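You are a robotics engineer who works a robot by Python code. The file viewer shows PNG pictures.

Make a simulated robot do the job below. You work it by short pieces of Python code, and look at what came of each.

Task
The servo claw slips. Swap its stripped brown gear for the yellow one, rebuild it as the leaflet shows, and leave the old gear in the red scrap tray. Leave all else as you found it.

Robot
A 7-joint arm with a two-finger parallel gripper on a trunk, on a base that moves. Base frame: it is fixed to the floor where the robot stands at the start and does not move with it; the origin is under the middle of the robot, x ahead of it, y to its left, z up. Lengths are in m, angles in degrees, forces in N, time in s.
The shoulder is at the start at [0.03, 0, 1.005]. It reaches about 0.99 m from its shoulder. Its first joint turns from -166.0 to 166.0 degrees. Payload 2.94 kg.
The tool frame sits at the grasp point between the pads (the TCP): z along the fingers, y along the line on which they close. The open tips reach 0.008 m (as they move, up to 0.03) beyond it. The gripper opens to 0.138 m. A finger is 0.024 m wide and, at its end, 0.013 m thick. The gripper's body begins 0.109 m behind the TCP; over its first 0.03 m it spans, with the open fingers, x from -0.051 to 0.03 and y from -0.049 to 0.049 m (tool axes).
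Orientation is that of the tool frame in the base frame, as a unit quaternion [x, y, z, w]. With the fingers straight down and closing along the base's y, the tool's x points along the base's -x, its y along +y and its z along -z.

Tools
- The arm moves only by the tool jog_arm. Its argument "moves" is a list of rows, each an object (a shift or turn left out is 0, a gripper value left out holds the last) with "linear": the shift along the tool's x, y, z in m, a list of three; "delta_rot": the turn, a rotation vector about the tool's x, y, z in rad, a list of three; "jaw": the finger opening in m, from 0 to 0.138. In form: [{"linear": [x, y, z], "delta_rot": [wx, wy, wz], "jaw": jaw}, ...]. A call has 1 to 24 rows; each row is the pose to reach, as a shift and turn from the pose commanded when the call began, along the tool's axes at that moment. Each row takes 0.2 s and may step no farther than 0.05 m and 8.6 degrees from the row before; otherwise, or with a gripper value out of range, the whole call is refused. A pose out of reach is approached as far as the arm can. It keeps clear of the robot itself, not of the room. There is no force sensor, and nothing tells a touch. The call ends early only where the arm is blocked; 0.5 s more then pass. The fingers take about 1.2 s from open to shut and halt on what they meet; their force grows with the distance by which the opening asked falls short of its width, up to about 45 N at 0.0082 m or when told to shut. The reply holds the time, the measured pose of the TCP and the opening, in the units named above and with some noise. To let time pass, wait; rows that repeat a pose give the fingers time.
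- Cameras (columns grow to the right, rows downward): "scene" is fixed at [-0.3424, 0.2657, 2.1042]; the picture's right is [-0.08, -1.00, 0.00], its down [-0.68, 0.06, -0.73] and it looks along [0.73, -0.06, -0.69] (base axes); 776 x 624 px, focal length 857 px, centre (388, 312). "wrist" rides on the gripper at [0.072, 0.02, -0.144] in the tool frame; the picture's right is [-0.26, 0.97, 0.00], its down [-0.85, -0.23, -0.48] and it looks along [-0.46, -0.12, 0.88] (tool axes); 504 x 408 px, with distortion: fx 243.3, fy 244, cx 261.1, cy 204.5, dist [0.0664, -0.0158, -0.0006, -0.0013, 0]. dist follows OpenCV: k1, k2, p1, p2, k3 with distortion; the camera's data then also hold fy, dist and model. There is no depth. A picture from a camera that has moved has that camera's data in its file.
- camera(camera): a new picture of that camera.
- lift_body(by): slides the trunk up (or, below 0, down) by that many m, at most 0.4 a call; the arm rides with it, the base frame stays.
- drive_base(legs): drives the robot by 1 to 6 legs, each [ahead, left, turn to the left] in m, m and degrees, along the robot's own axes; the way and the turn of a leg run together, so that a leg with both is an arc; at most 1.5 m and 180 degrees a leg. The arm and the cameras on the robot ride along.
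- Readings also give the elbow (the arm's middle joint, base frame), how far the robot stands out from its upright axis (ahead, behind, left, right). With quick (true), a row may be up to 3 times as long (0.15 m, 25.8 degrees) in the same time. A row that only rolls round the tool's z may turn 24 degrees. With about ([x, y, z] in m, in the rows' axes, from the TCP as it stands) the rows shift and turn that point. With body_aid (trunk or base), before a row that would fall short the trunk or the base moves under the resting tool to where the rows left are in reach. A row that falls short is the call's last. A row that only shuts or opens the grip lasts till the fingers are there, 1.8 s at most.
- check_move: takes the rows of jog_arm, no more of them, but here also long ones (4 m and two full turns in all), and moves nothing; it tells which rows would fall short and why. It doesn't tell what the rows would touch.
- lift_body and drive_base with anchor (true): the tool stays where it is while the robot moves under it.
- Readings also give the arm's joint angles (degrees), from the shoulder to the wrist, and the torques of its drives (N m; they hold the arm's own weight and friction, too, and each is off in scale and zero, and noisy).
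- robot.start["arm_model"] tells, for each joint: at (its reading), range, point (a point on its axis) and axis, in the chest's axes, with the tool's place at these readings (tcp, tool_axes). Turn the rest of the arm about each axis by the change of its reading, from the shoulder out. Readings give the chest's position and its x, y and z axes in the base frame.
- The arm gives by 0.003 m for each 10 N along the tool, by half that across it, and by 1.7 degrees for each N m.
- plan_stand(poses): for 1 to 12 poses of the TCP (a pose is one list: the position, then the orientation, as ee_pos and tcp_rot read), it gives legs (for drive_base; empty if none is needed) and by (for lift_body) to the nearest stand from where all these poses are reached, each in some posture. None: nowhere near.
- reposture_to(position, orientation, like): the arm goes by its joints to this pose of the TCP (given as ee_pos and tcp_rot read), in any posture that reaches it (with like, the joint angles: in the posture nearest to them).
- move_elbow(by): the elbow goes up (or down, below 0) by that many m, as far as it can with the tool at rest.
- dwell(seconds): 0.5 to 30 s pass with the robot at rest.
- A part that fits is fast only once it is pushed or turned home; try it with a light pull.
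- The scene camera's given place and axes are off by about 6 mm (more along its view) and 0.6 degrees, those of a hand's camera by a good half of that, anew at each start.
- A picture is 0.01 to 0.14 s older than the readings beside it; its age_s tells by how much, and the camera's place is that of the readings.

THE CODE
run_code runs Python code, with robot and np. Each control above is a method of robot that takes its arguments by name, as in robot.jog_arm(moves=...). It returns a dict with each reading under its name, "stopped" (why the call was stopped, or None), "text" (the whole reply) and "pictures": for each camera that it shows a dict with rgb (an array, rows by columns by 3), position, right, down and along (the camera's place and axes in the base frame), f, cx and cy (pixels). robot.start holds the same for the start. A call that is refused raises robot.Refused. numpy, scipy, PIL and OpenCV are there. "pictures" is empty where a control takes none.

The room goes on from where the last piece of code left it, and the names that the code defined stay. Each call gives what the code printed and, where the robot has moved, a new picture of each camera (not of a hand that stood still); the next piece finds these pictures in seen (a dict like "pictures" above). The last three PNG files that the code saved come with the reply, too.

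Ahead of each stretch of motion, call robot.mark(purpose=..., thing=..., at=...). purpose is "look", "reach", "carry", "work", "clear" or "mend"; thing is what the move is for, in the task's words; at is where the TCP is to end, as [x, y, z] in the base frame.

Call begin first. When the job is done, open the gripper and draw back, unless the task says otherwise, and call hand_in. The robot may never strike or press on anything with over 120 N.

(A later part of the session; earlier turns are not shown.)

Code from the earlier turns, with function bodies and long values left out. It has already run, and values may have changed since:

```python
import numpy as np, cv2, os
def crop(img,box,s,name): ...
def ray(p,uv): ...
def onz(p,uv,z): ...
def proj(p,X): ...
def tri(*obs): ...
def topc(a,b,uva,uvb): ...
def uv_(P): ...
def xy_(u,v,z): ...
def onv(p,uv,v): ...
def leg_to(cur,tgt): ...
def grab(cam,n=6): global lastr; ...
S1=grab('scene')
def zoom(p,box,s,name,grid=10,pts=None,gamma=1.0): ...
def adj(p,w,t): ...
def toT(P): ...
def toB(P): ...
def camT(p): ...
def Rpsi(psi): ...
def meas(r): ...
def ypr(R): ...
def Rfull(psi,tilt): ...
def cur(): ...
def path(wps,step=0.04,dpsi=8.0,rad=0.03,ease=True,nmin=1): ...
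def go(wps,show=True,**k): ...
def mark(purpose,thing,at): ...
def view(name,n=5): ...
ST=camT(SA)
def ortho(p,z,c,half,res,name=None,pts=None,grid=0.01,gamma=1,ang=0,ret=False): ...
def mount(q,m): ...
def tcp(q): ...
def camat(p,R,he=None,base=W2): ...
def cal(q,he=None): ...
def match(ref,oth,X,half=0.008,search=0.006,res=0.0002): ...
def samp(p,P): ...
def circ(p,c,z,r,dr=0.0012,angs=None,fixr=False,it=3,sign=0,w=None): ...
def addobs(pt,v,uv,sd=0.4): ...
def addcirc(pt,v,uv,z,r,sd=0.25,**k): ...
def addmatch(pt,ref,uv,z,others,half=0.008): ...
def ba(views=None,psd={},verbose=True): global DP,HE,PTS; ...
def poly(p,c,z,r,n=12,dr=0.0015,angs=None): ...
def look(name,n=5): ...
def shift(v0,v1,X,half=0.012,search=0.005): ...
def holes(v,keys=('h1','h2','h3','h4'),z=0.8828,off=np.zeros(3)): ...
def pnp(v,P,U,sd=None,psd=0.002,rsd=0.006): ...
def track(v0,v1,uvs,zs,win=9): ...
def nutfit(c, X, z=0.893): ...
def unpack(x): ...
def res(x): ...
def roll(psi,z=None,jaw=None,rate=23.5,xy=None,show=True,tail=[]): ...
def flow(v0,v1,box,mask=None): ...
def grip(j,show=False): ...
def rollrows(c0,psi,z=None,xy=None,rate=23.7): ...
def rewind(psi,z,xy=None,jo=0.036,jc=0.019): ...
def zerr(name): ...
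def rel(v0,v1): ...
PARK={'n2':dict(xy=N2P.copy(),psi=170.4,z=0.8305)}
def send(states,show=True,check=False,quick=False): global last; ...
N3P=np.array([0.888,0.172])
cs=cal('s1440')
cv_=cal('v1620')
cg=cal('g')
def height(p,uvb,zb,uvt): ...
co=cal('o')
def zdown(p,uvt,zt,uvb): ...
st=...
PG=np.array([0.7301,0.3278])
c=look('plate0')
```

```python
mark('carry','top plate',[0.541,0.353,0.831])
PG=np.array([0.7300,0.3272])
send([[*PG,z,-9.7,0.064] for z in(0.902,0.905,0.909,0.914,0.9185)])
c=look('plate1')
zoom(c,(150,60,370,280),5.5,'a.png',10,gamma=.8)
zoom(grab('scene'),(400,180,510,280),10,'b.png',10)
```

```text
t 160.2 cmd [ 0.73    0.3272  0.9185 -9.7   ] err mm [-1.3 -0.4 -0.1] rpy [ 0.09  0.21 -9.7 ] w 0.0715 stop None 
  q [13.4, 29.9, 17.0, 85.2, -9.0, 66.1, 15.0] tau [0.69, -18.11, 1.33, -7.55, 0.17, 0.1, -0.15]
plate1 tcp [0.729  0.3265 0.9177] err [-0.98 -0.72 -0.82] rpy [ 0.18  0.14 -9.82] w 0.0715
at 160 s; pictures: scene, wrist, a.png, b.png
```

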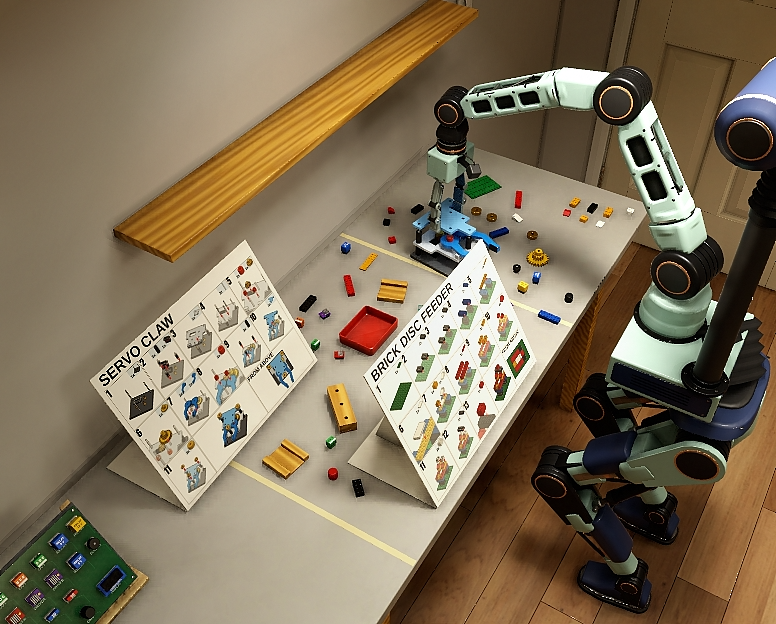

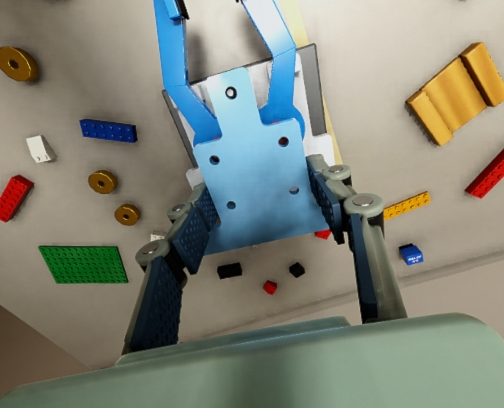

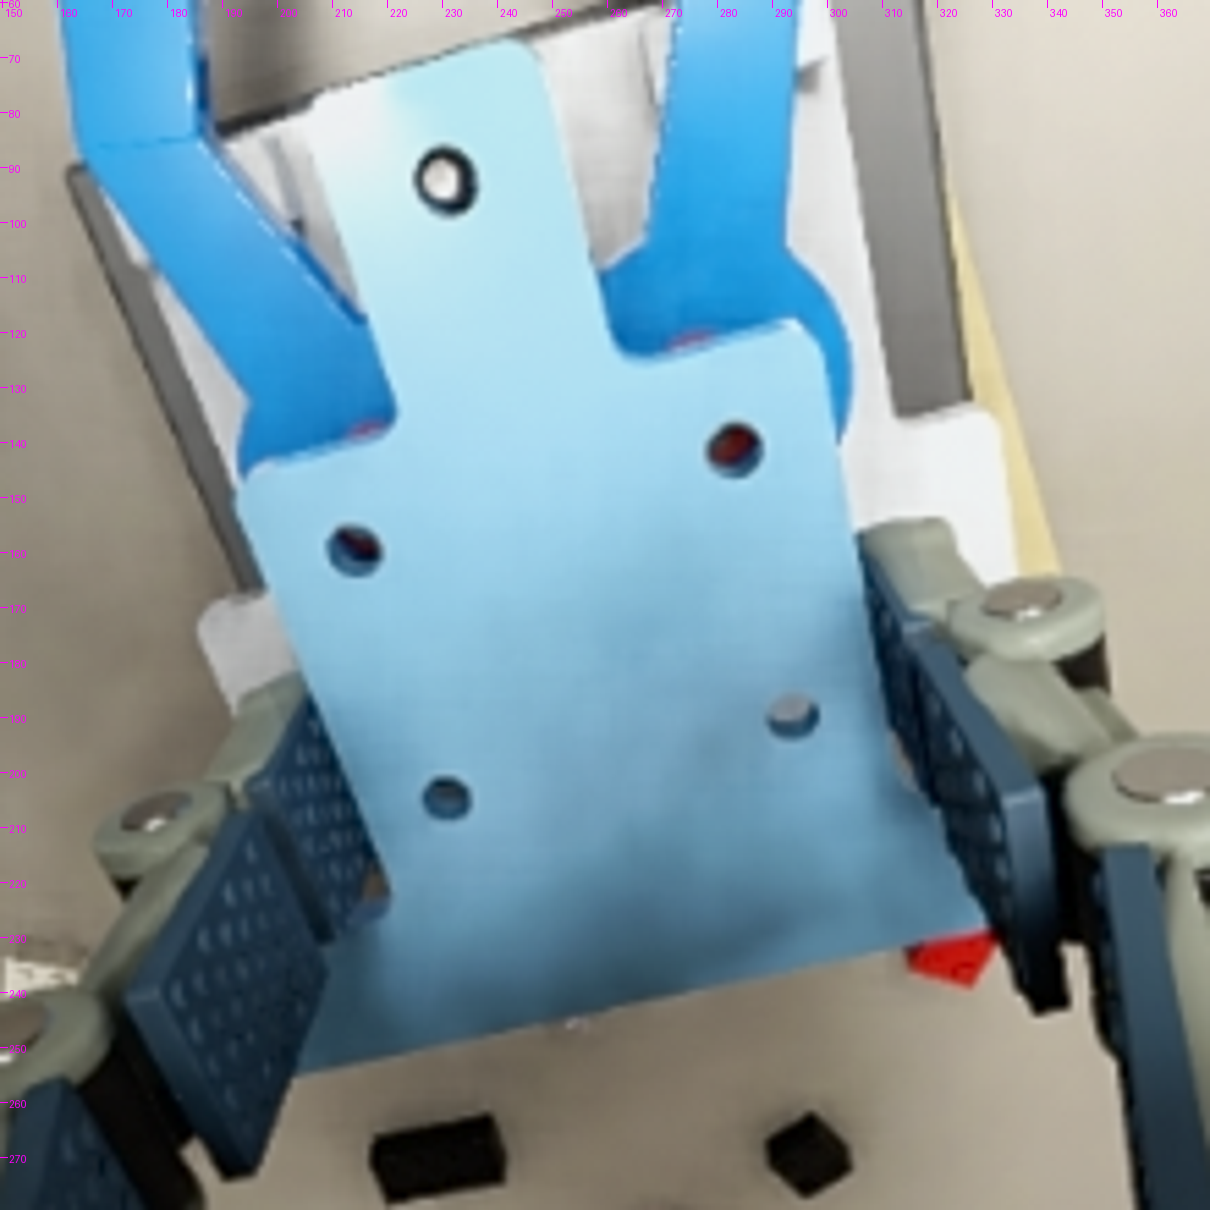

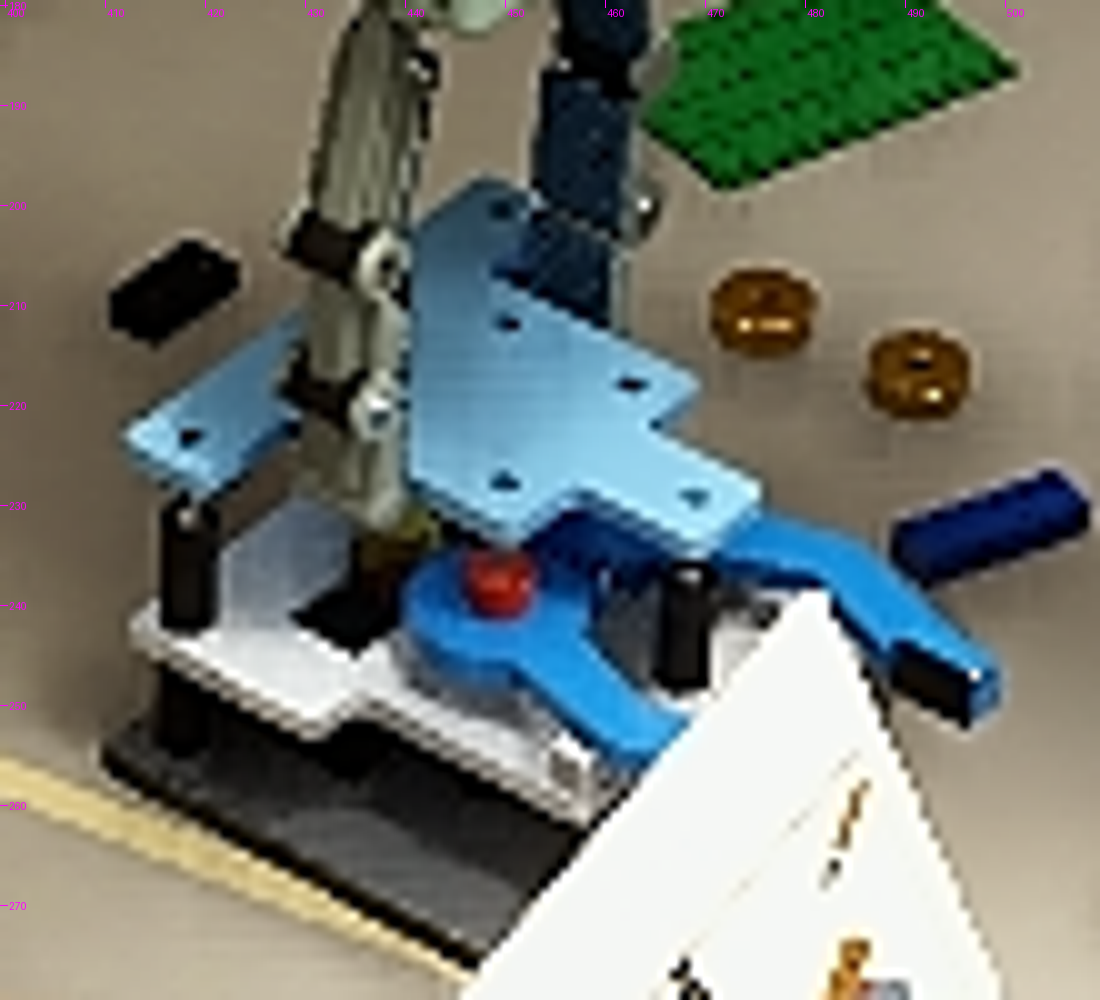

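```python
PP=np.array([0.5385,0.3594])+0.007*np.array([np.sin(np.radians(21.3)),-np.cos(np.radians(21.3))]);print(PP)
go([[*PG,0.942],[0.56,0.35,0.942,19],[*PP,0.90,21.3],[*PP,0.846]],step=0.032,rad=0.025)
c=look('z')
cr=[(0.5789,0.3434,0.807),(0.5198,0.3201,0.807),(0.4978,0.3757,0.807),(0.5576,0.3985,0.807)]
zoom(c,(100,0,504,320),3.2,'a.png',20,gamma=.8,pts=proj(c,cr))
zoom(grab('scene'),(330,230,450,350),9,'b.png',10)
```

```text
[0.541  0.3529]
t 162.8 cmd [ 0.541   0.3529  0.846  21.3   ] err mm [ 1.2 -1.9 -2.4] rpy [ 0.11 -0.23 21.39] w 0.0715 stop None 
  q [-2.8, 43.7, 23.4, 76.3, -18.0, 63.5, 7.2] tau [-0.18, -19.91, 2.44, -7.26, 0.14, 0.09, -0.17]
z tcp [0.5428 0.3518 0.844 ] err [ 1.77 -1.1  -1.96] rpy [ 0.13 -0.23 21.18] w 0.0715
at 163 s; pictures: scene, wrist, a.png, b.png
```

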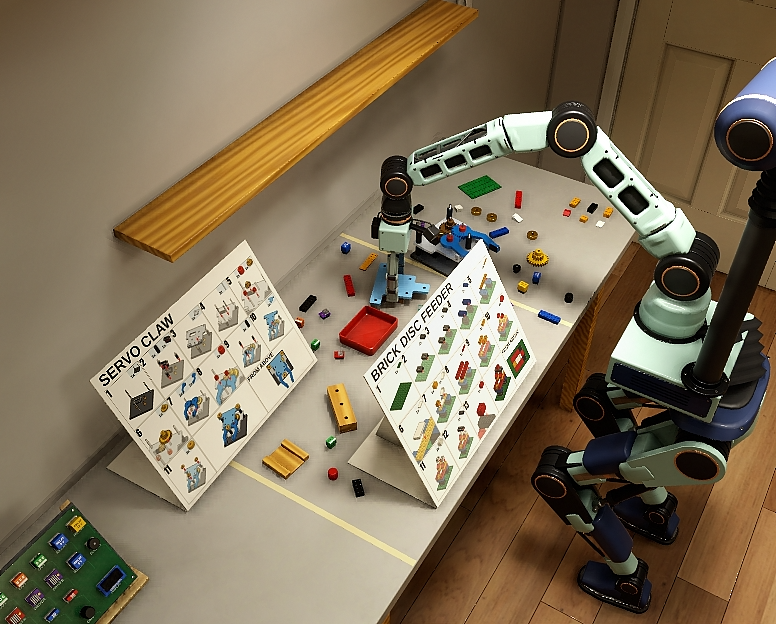

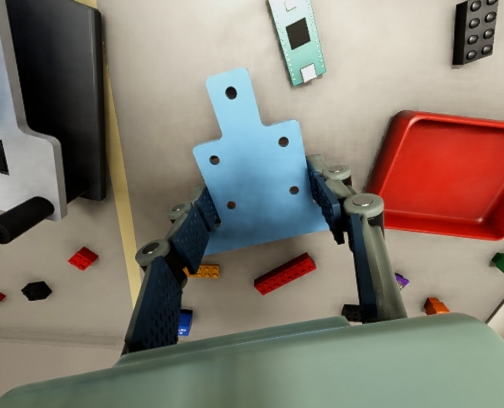

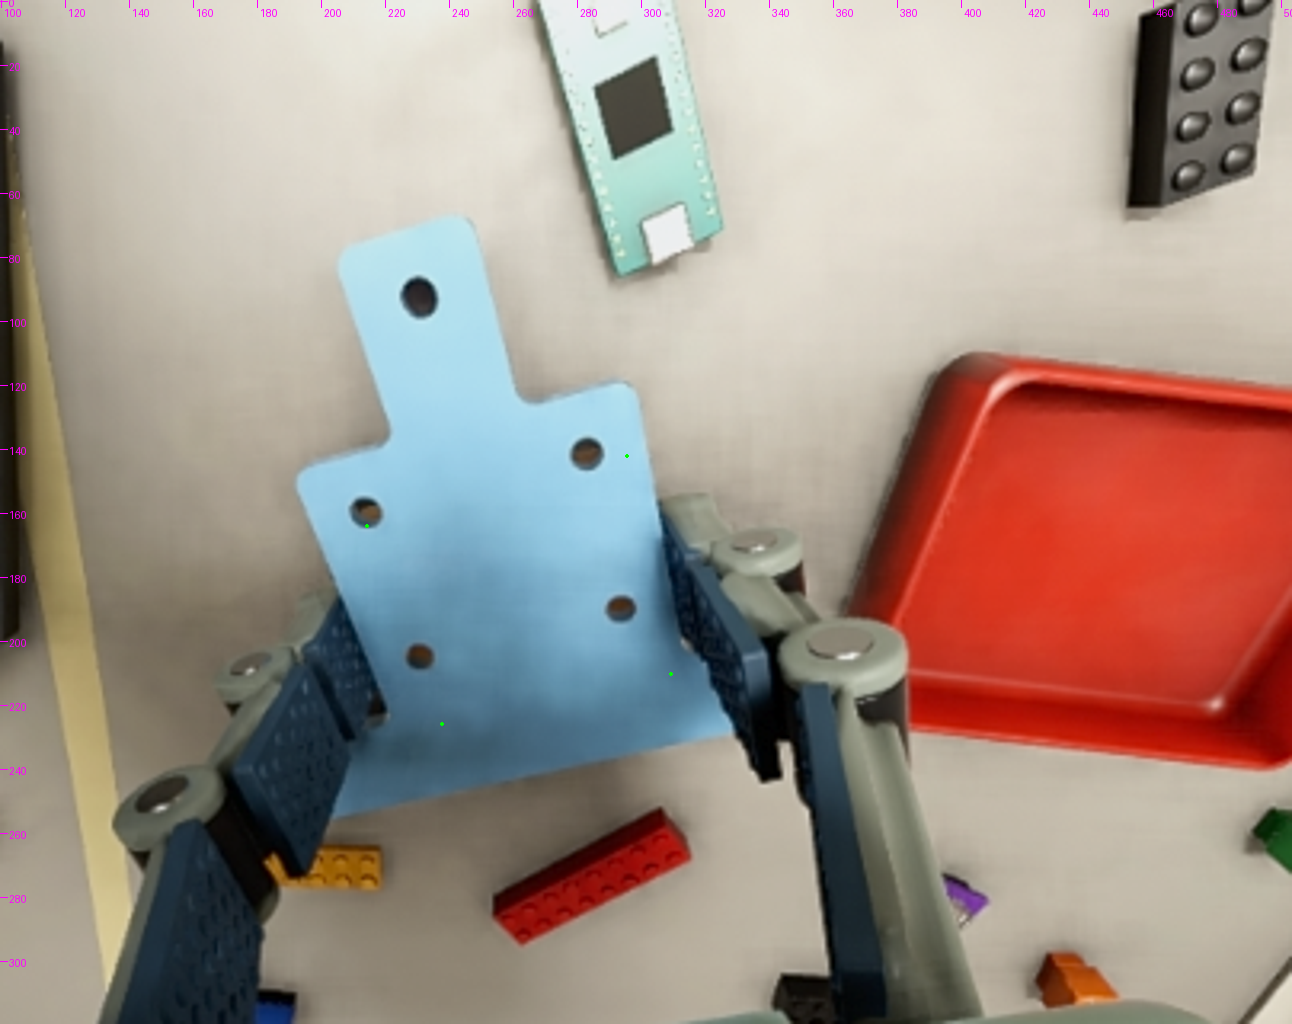

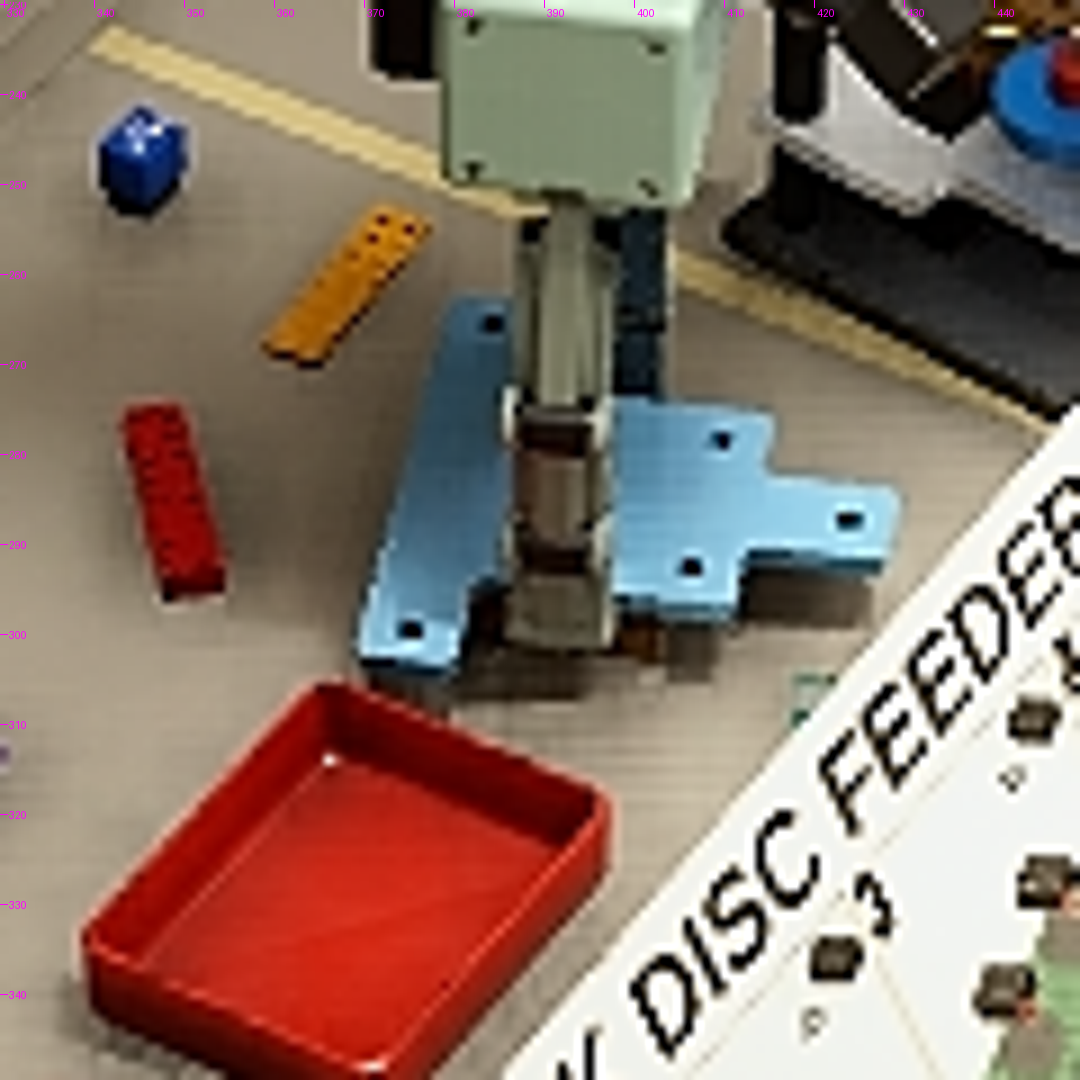

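```python
send([[*PP,z,21.3,0.064] for z in(0.840,0.834,0.831,0.8294)])
print(zerr('plate2'))
print(flow('plate1','plate2',(222,84,240,102)),flow('plate1','plate2',(205,150,222,168)),flow('plate1','plate2',(286,182,302,198)))
```

```text
t 163.8 cmd [ 0.541   0.3529  0.8294 21.3   ] err mm [ 1.7 -1.1  5.8] rpy [ 0.25 -0.05 21.55] w 0.0715 stop None 
  q [-2.9, 44.5, 23.1, 76.7, -18.2, 62.3, 7.3] tau [-0.84, -13.85, 2.16, -4.05, 0.44, -0.34, -0.13]
plate2 tcp [0.5419 0.3509 0.8338] err [ 0.85 -1.98  4.45] rpy [ 0.18 -0.06 21.17] w 0.0715
5.124289112133806
[-0.034  0.101] [-0.001  0.026] [ 0.038 -0.157]
at 164 s; pictures: scene, wrist
```

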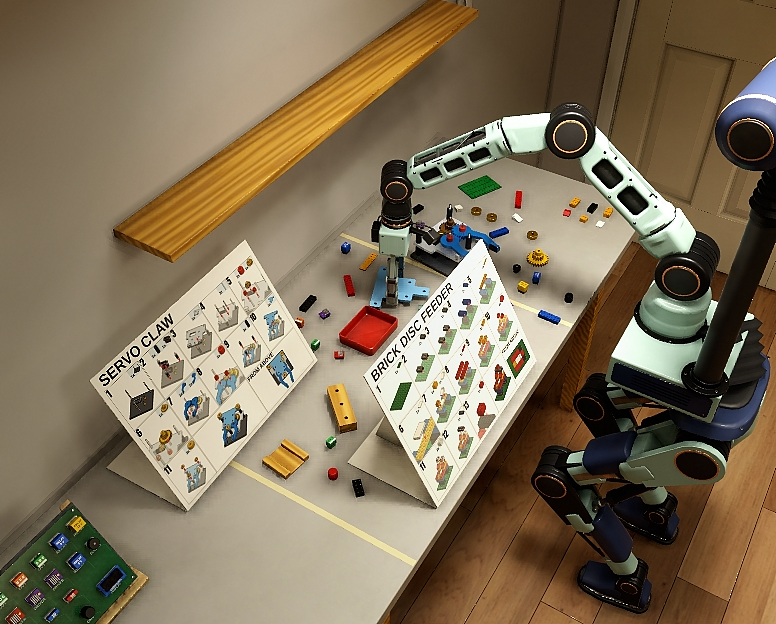

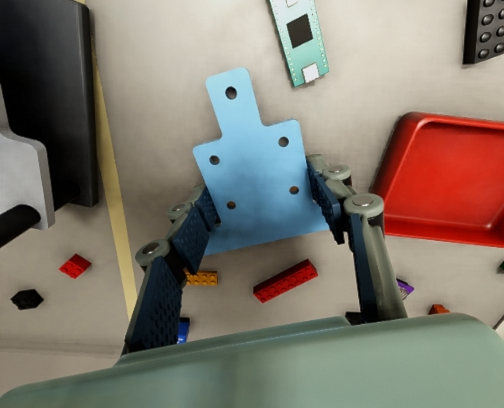

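```python
c=cal('plate2')
zoom(c,(170,110,350,260),8,'a.png',10,gamma=.6,pts=proj(c,cr))
Sn=grab('scene',8)
zoom(Sn,(360,255,435,315),14,'b.png',5,gamma=.7)
zoom(S1,(360,255,435,315),14,'c.png',5,gamma=.7)
```

```text
at 164 s; pictures: a.png, b.png, c.png
```

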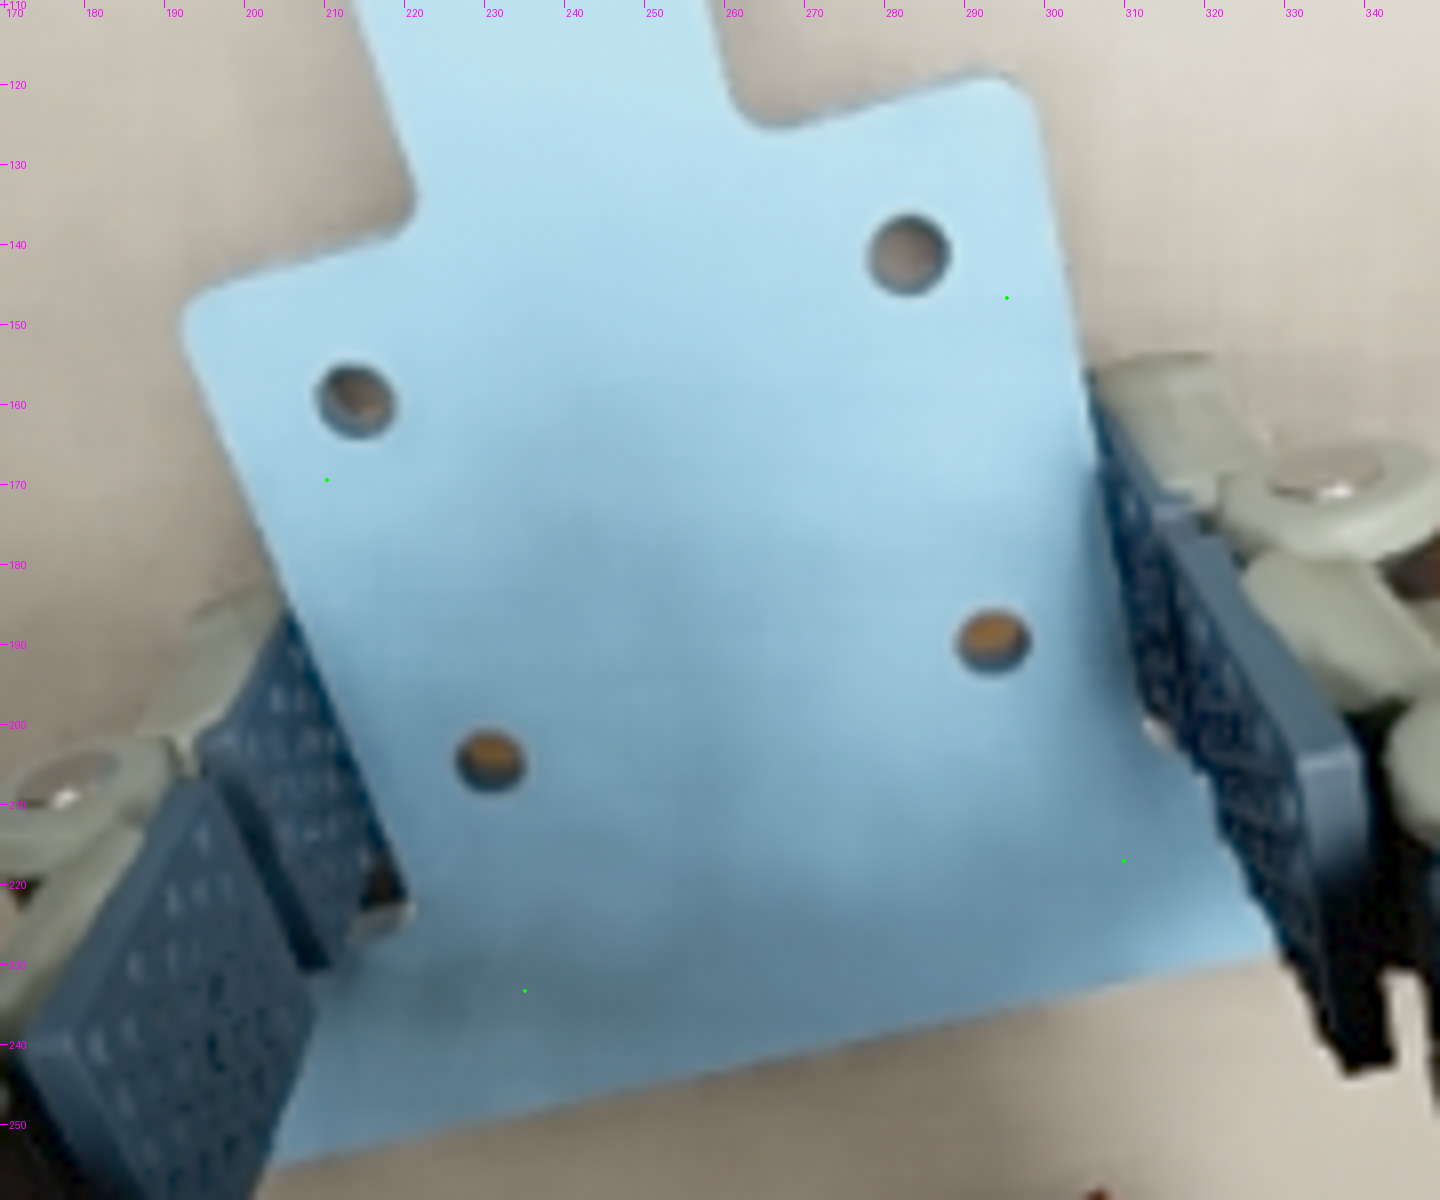

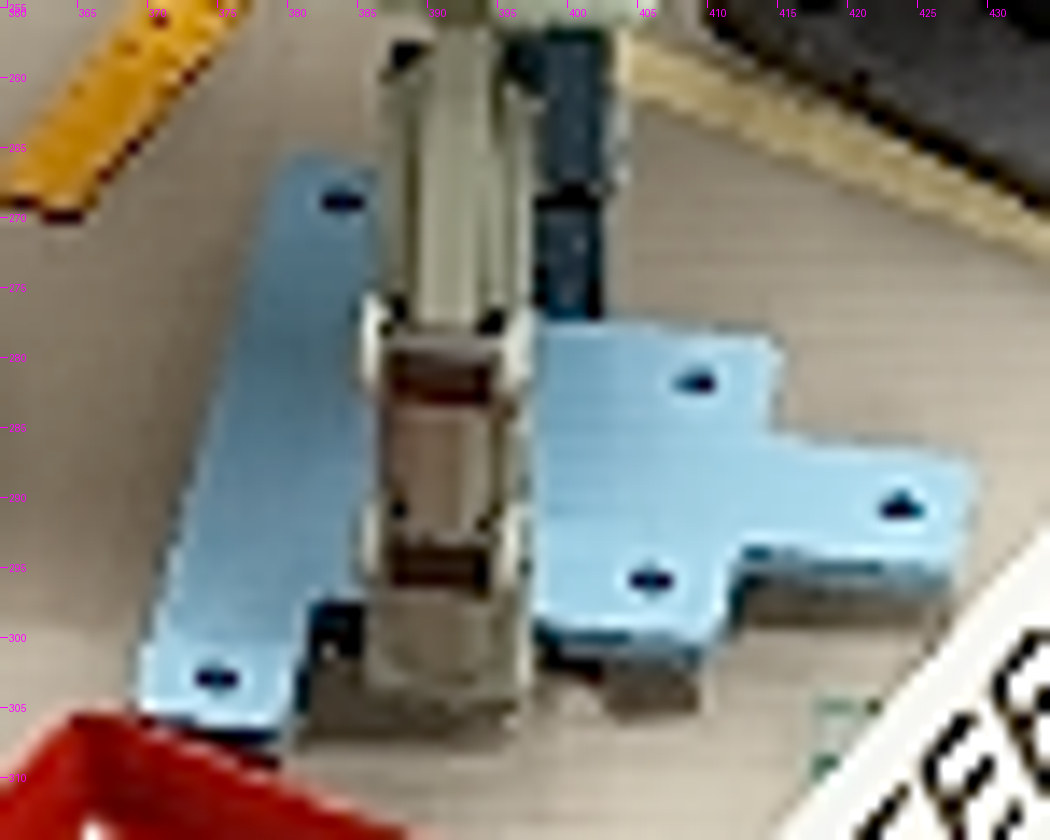

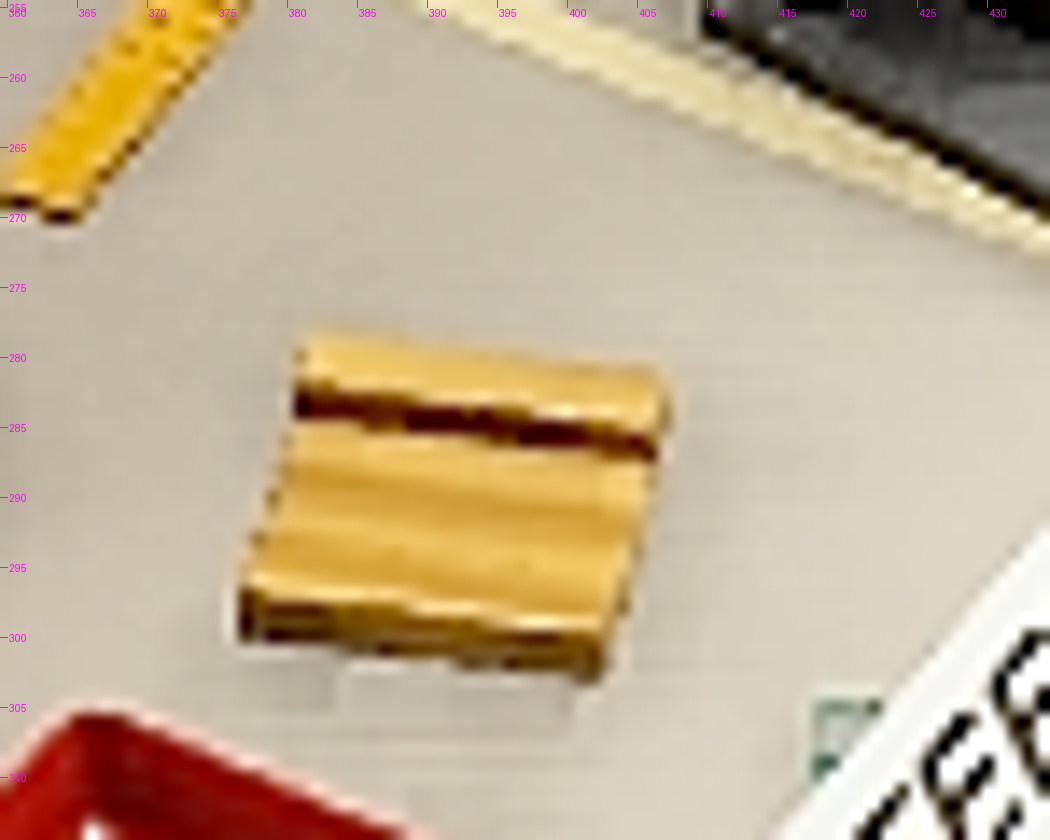

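```python
PARK['plate']=dict(xy=PP.copy(),psi=21.3,z=0.8335)
mark('clear','top plate',[*PP,0.88])
send([[*PP,0.8330,21.3,0.064],[*PP,0.8330,21.3,0.086]],show=False)
c=look('plate3')
print(flow('plate2','plate3',(222,84,240,102)),flow('plate2','plate3',(205,150,222,168)),flow('plate2','plate3',(286,182,302,198)))
mark('reach','red spacer on the right axle',[0.7485,0.293,0.95])
go([[*PP,0.94,18,0.086],[0.74,0.325,0.945,-9.6,0.10]],step=0.034,rad=0.04)
c=look('open0')
zoom(c,(150,20,370,260),5.5,'a.png',10,gamma=.8)
ortho(c,0.862,(0.73,0.30),0.09,0.00017,'b.png',gamma=.8)
```

```text
plate3 tcp [0.542  0.3522 0.8323] err [ 0.99 -0.67 -0.74] rpy [ 0.05  0.   21.24] w 0.0861
[-0.485  0.307] [-0.54   0.702] [-0.1    0.801]
t 167.4 cmd [ 0.74   0.325  0.945 -9.6  ] err mm [-1.   1.2  1.7] rpy [-0.04 -0.11 -9.59] w 0.0995 stop None 
  q [14.5, 28.8, 17.3, 82.3, -8.9, 70.4, 13.5] tau [0.75, -16.76, 1.5, -7.33, 0.14, 0.09, -0.15]
open0 tcp [0.7392 0.3255 0.9454] err [-0.85  0.53  0.38] rpy [-0.14 -0.14 -9.63] w 0.0995
at 167 s; pictures: scene, wrist, a.png, b.png
```

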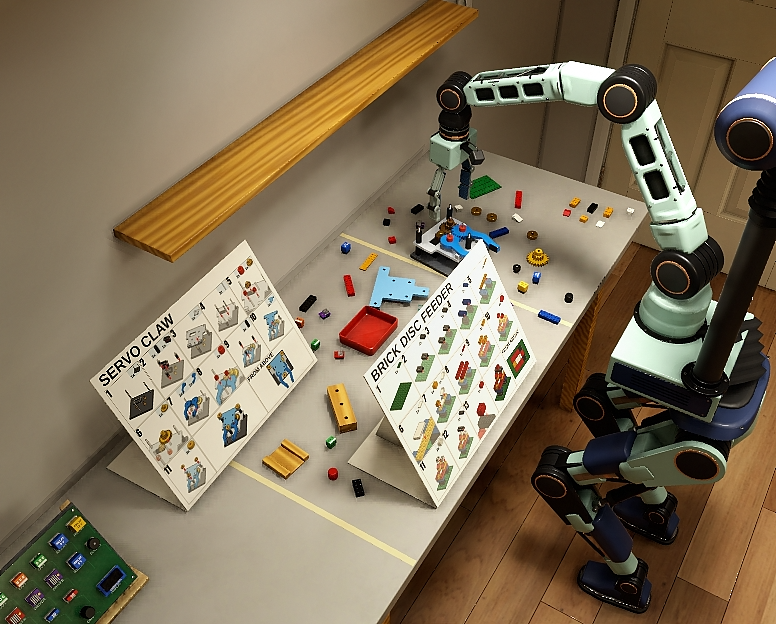

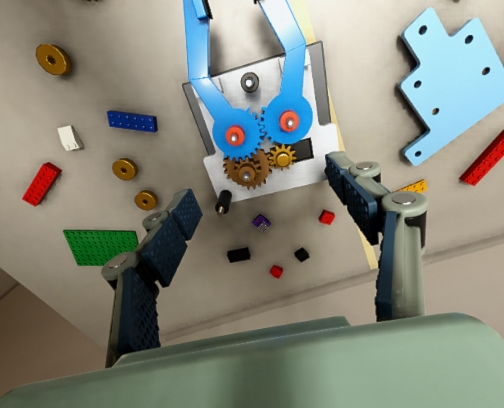

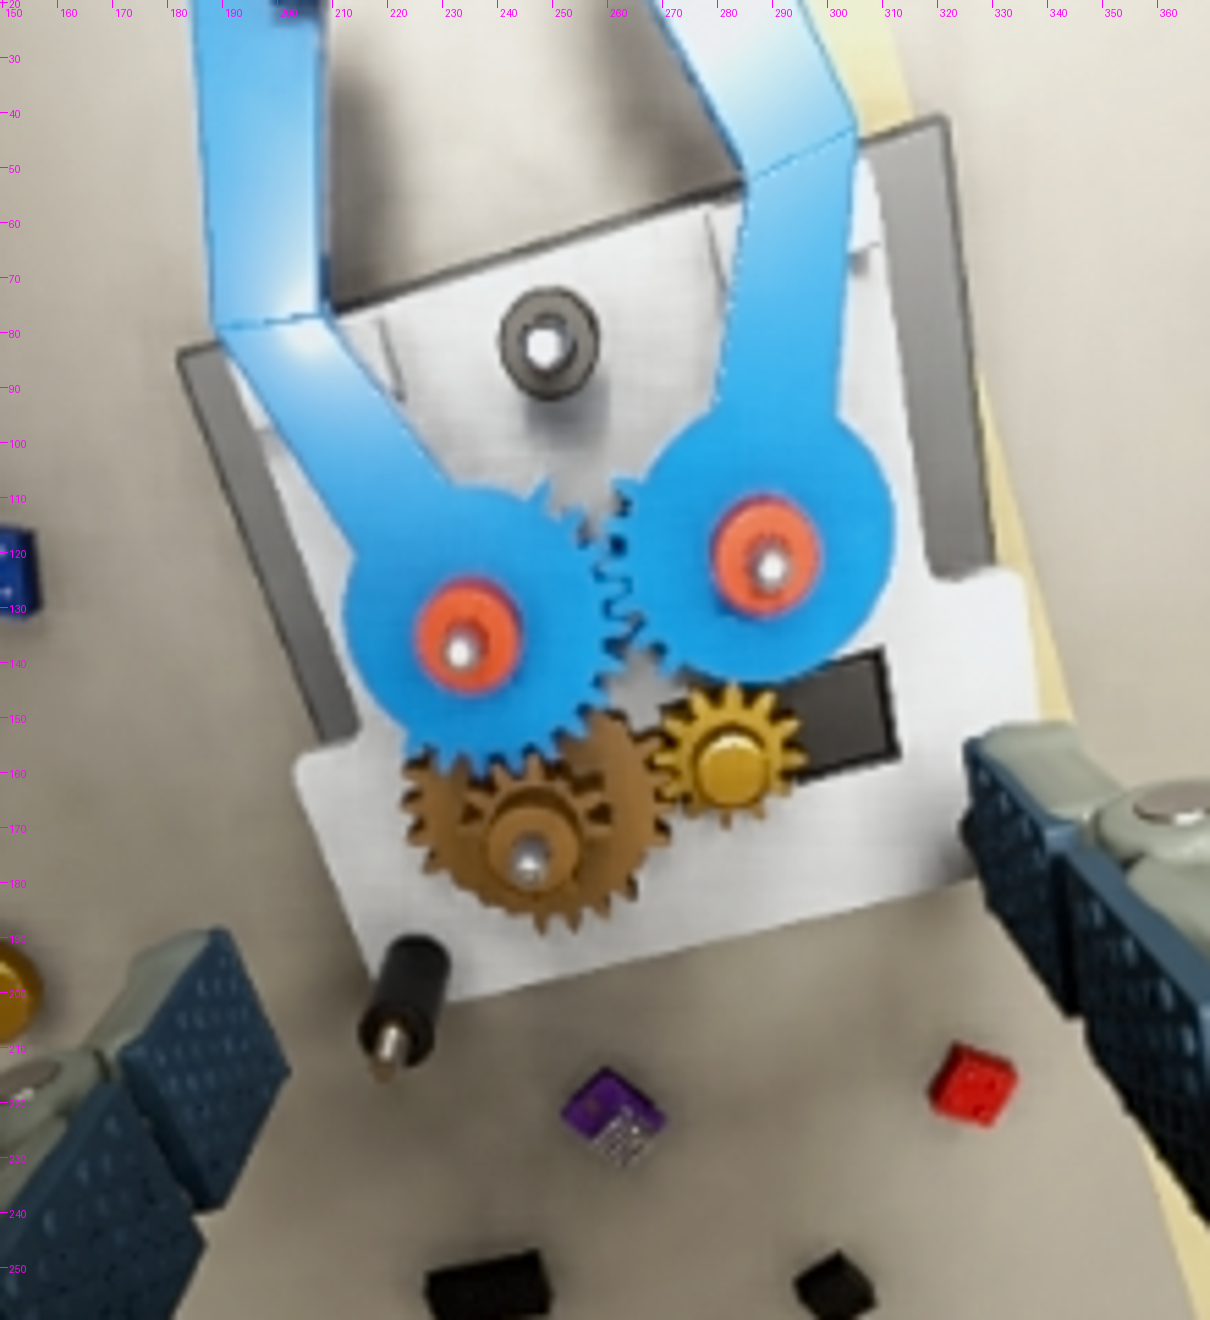

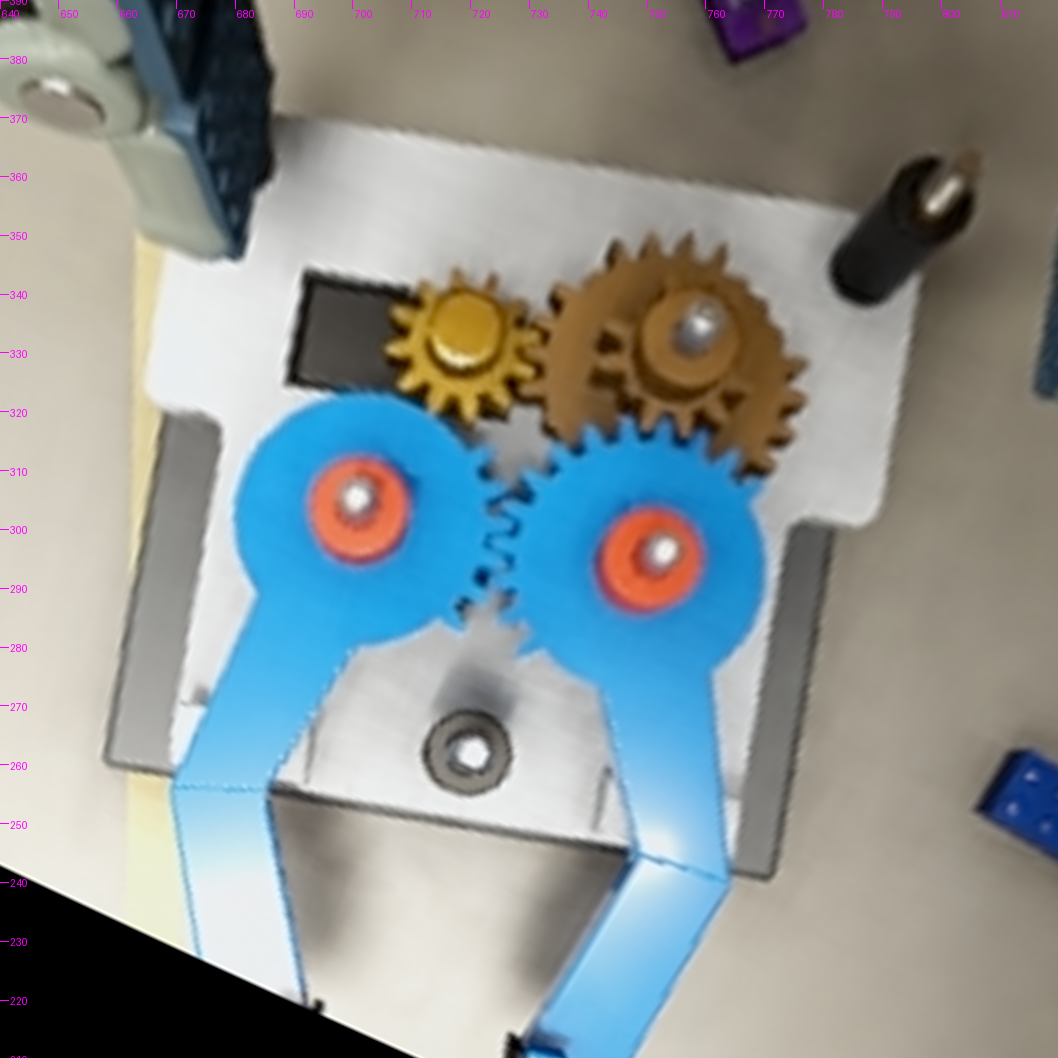

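```python
CA=-9.6;CO_=np.array([0.7249,0.2972])
def cw(x,y,z=None,ang=None,o=None):
    a=np.radians(CA if ang is None else ang);o=CO_ if o is None else o
    p=o+np.array([np.cos(a)*x-np.sin(a)*y,np.sin(a)*x+np.cos(a)*y])/1000
    return p if z is None else np.r_[p,z]
def wc(P):
    a=np.radians(CA);d=(np.array(P[:2])-CO_)*1000;return np.array([np.cos(a)*d[0]+np.sin(a)*d[1],-np.sin(a)*d[0]+np.cos(a)*d[1]])
zoom(cal('b2'),(60,110,230,235),8,'a.png',10,gamma=.9)
zoom(cal('i'),(230,0,504,200),5.5,'b.png',10,gamma=.8)
zoom(cal('t'),(0,200,200,400),6.5,'c.png',10,gamma=.6)
```

```text
at 167 s; pictures: a.png, b.png, c.png
```

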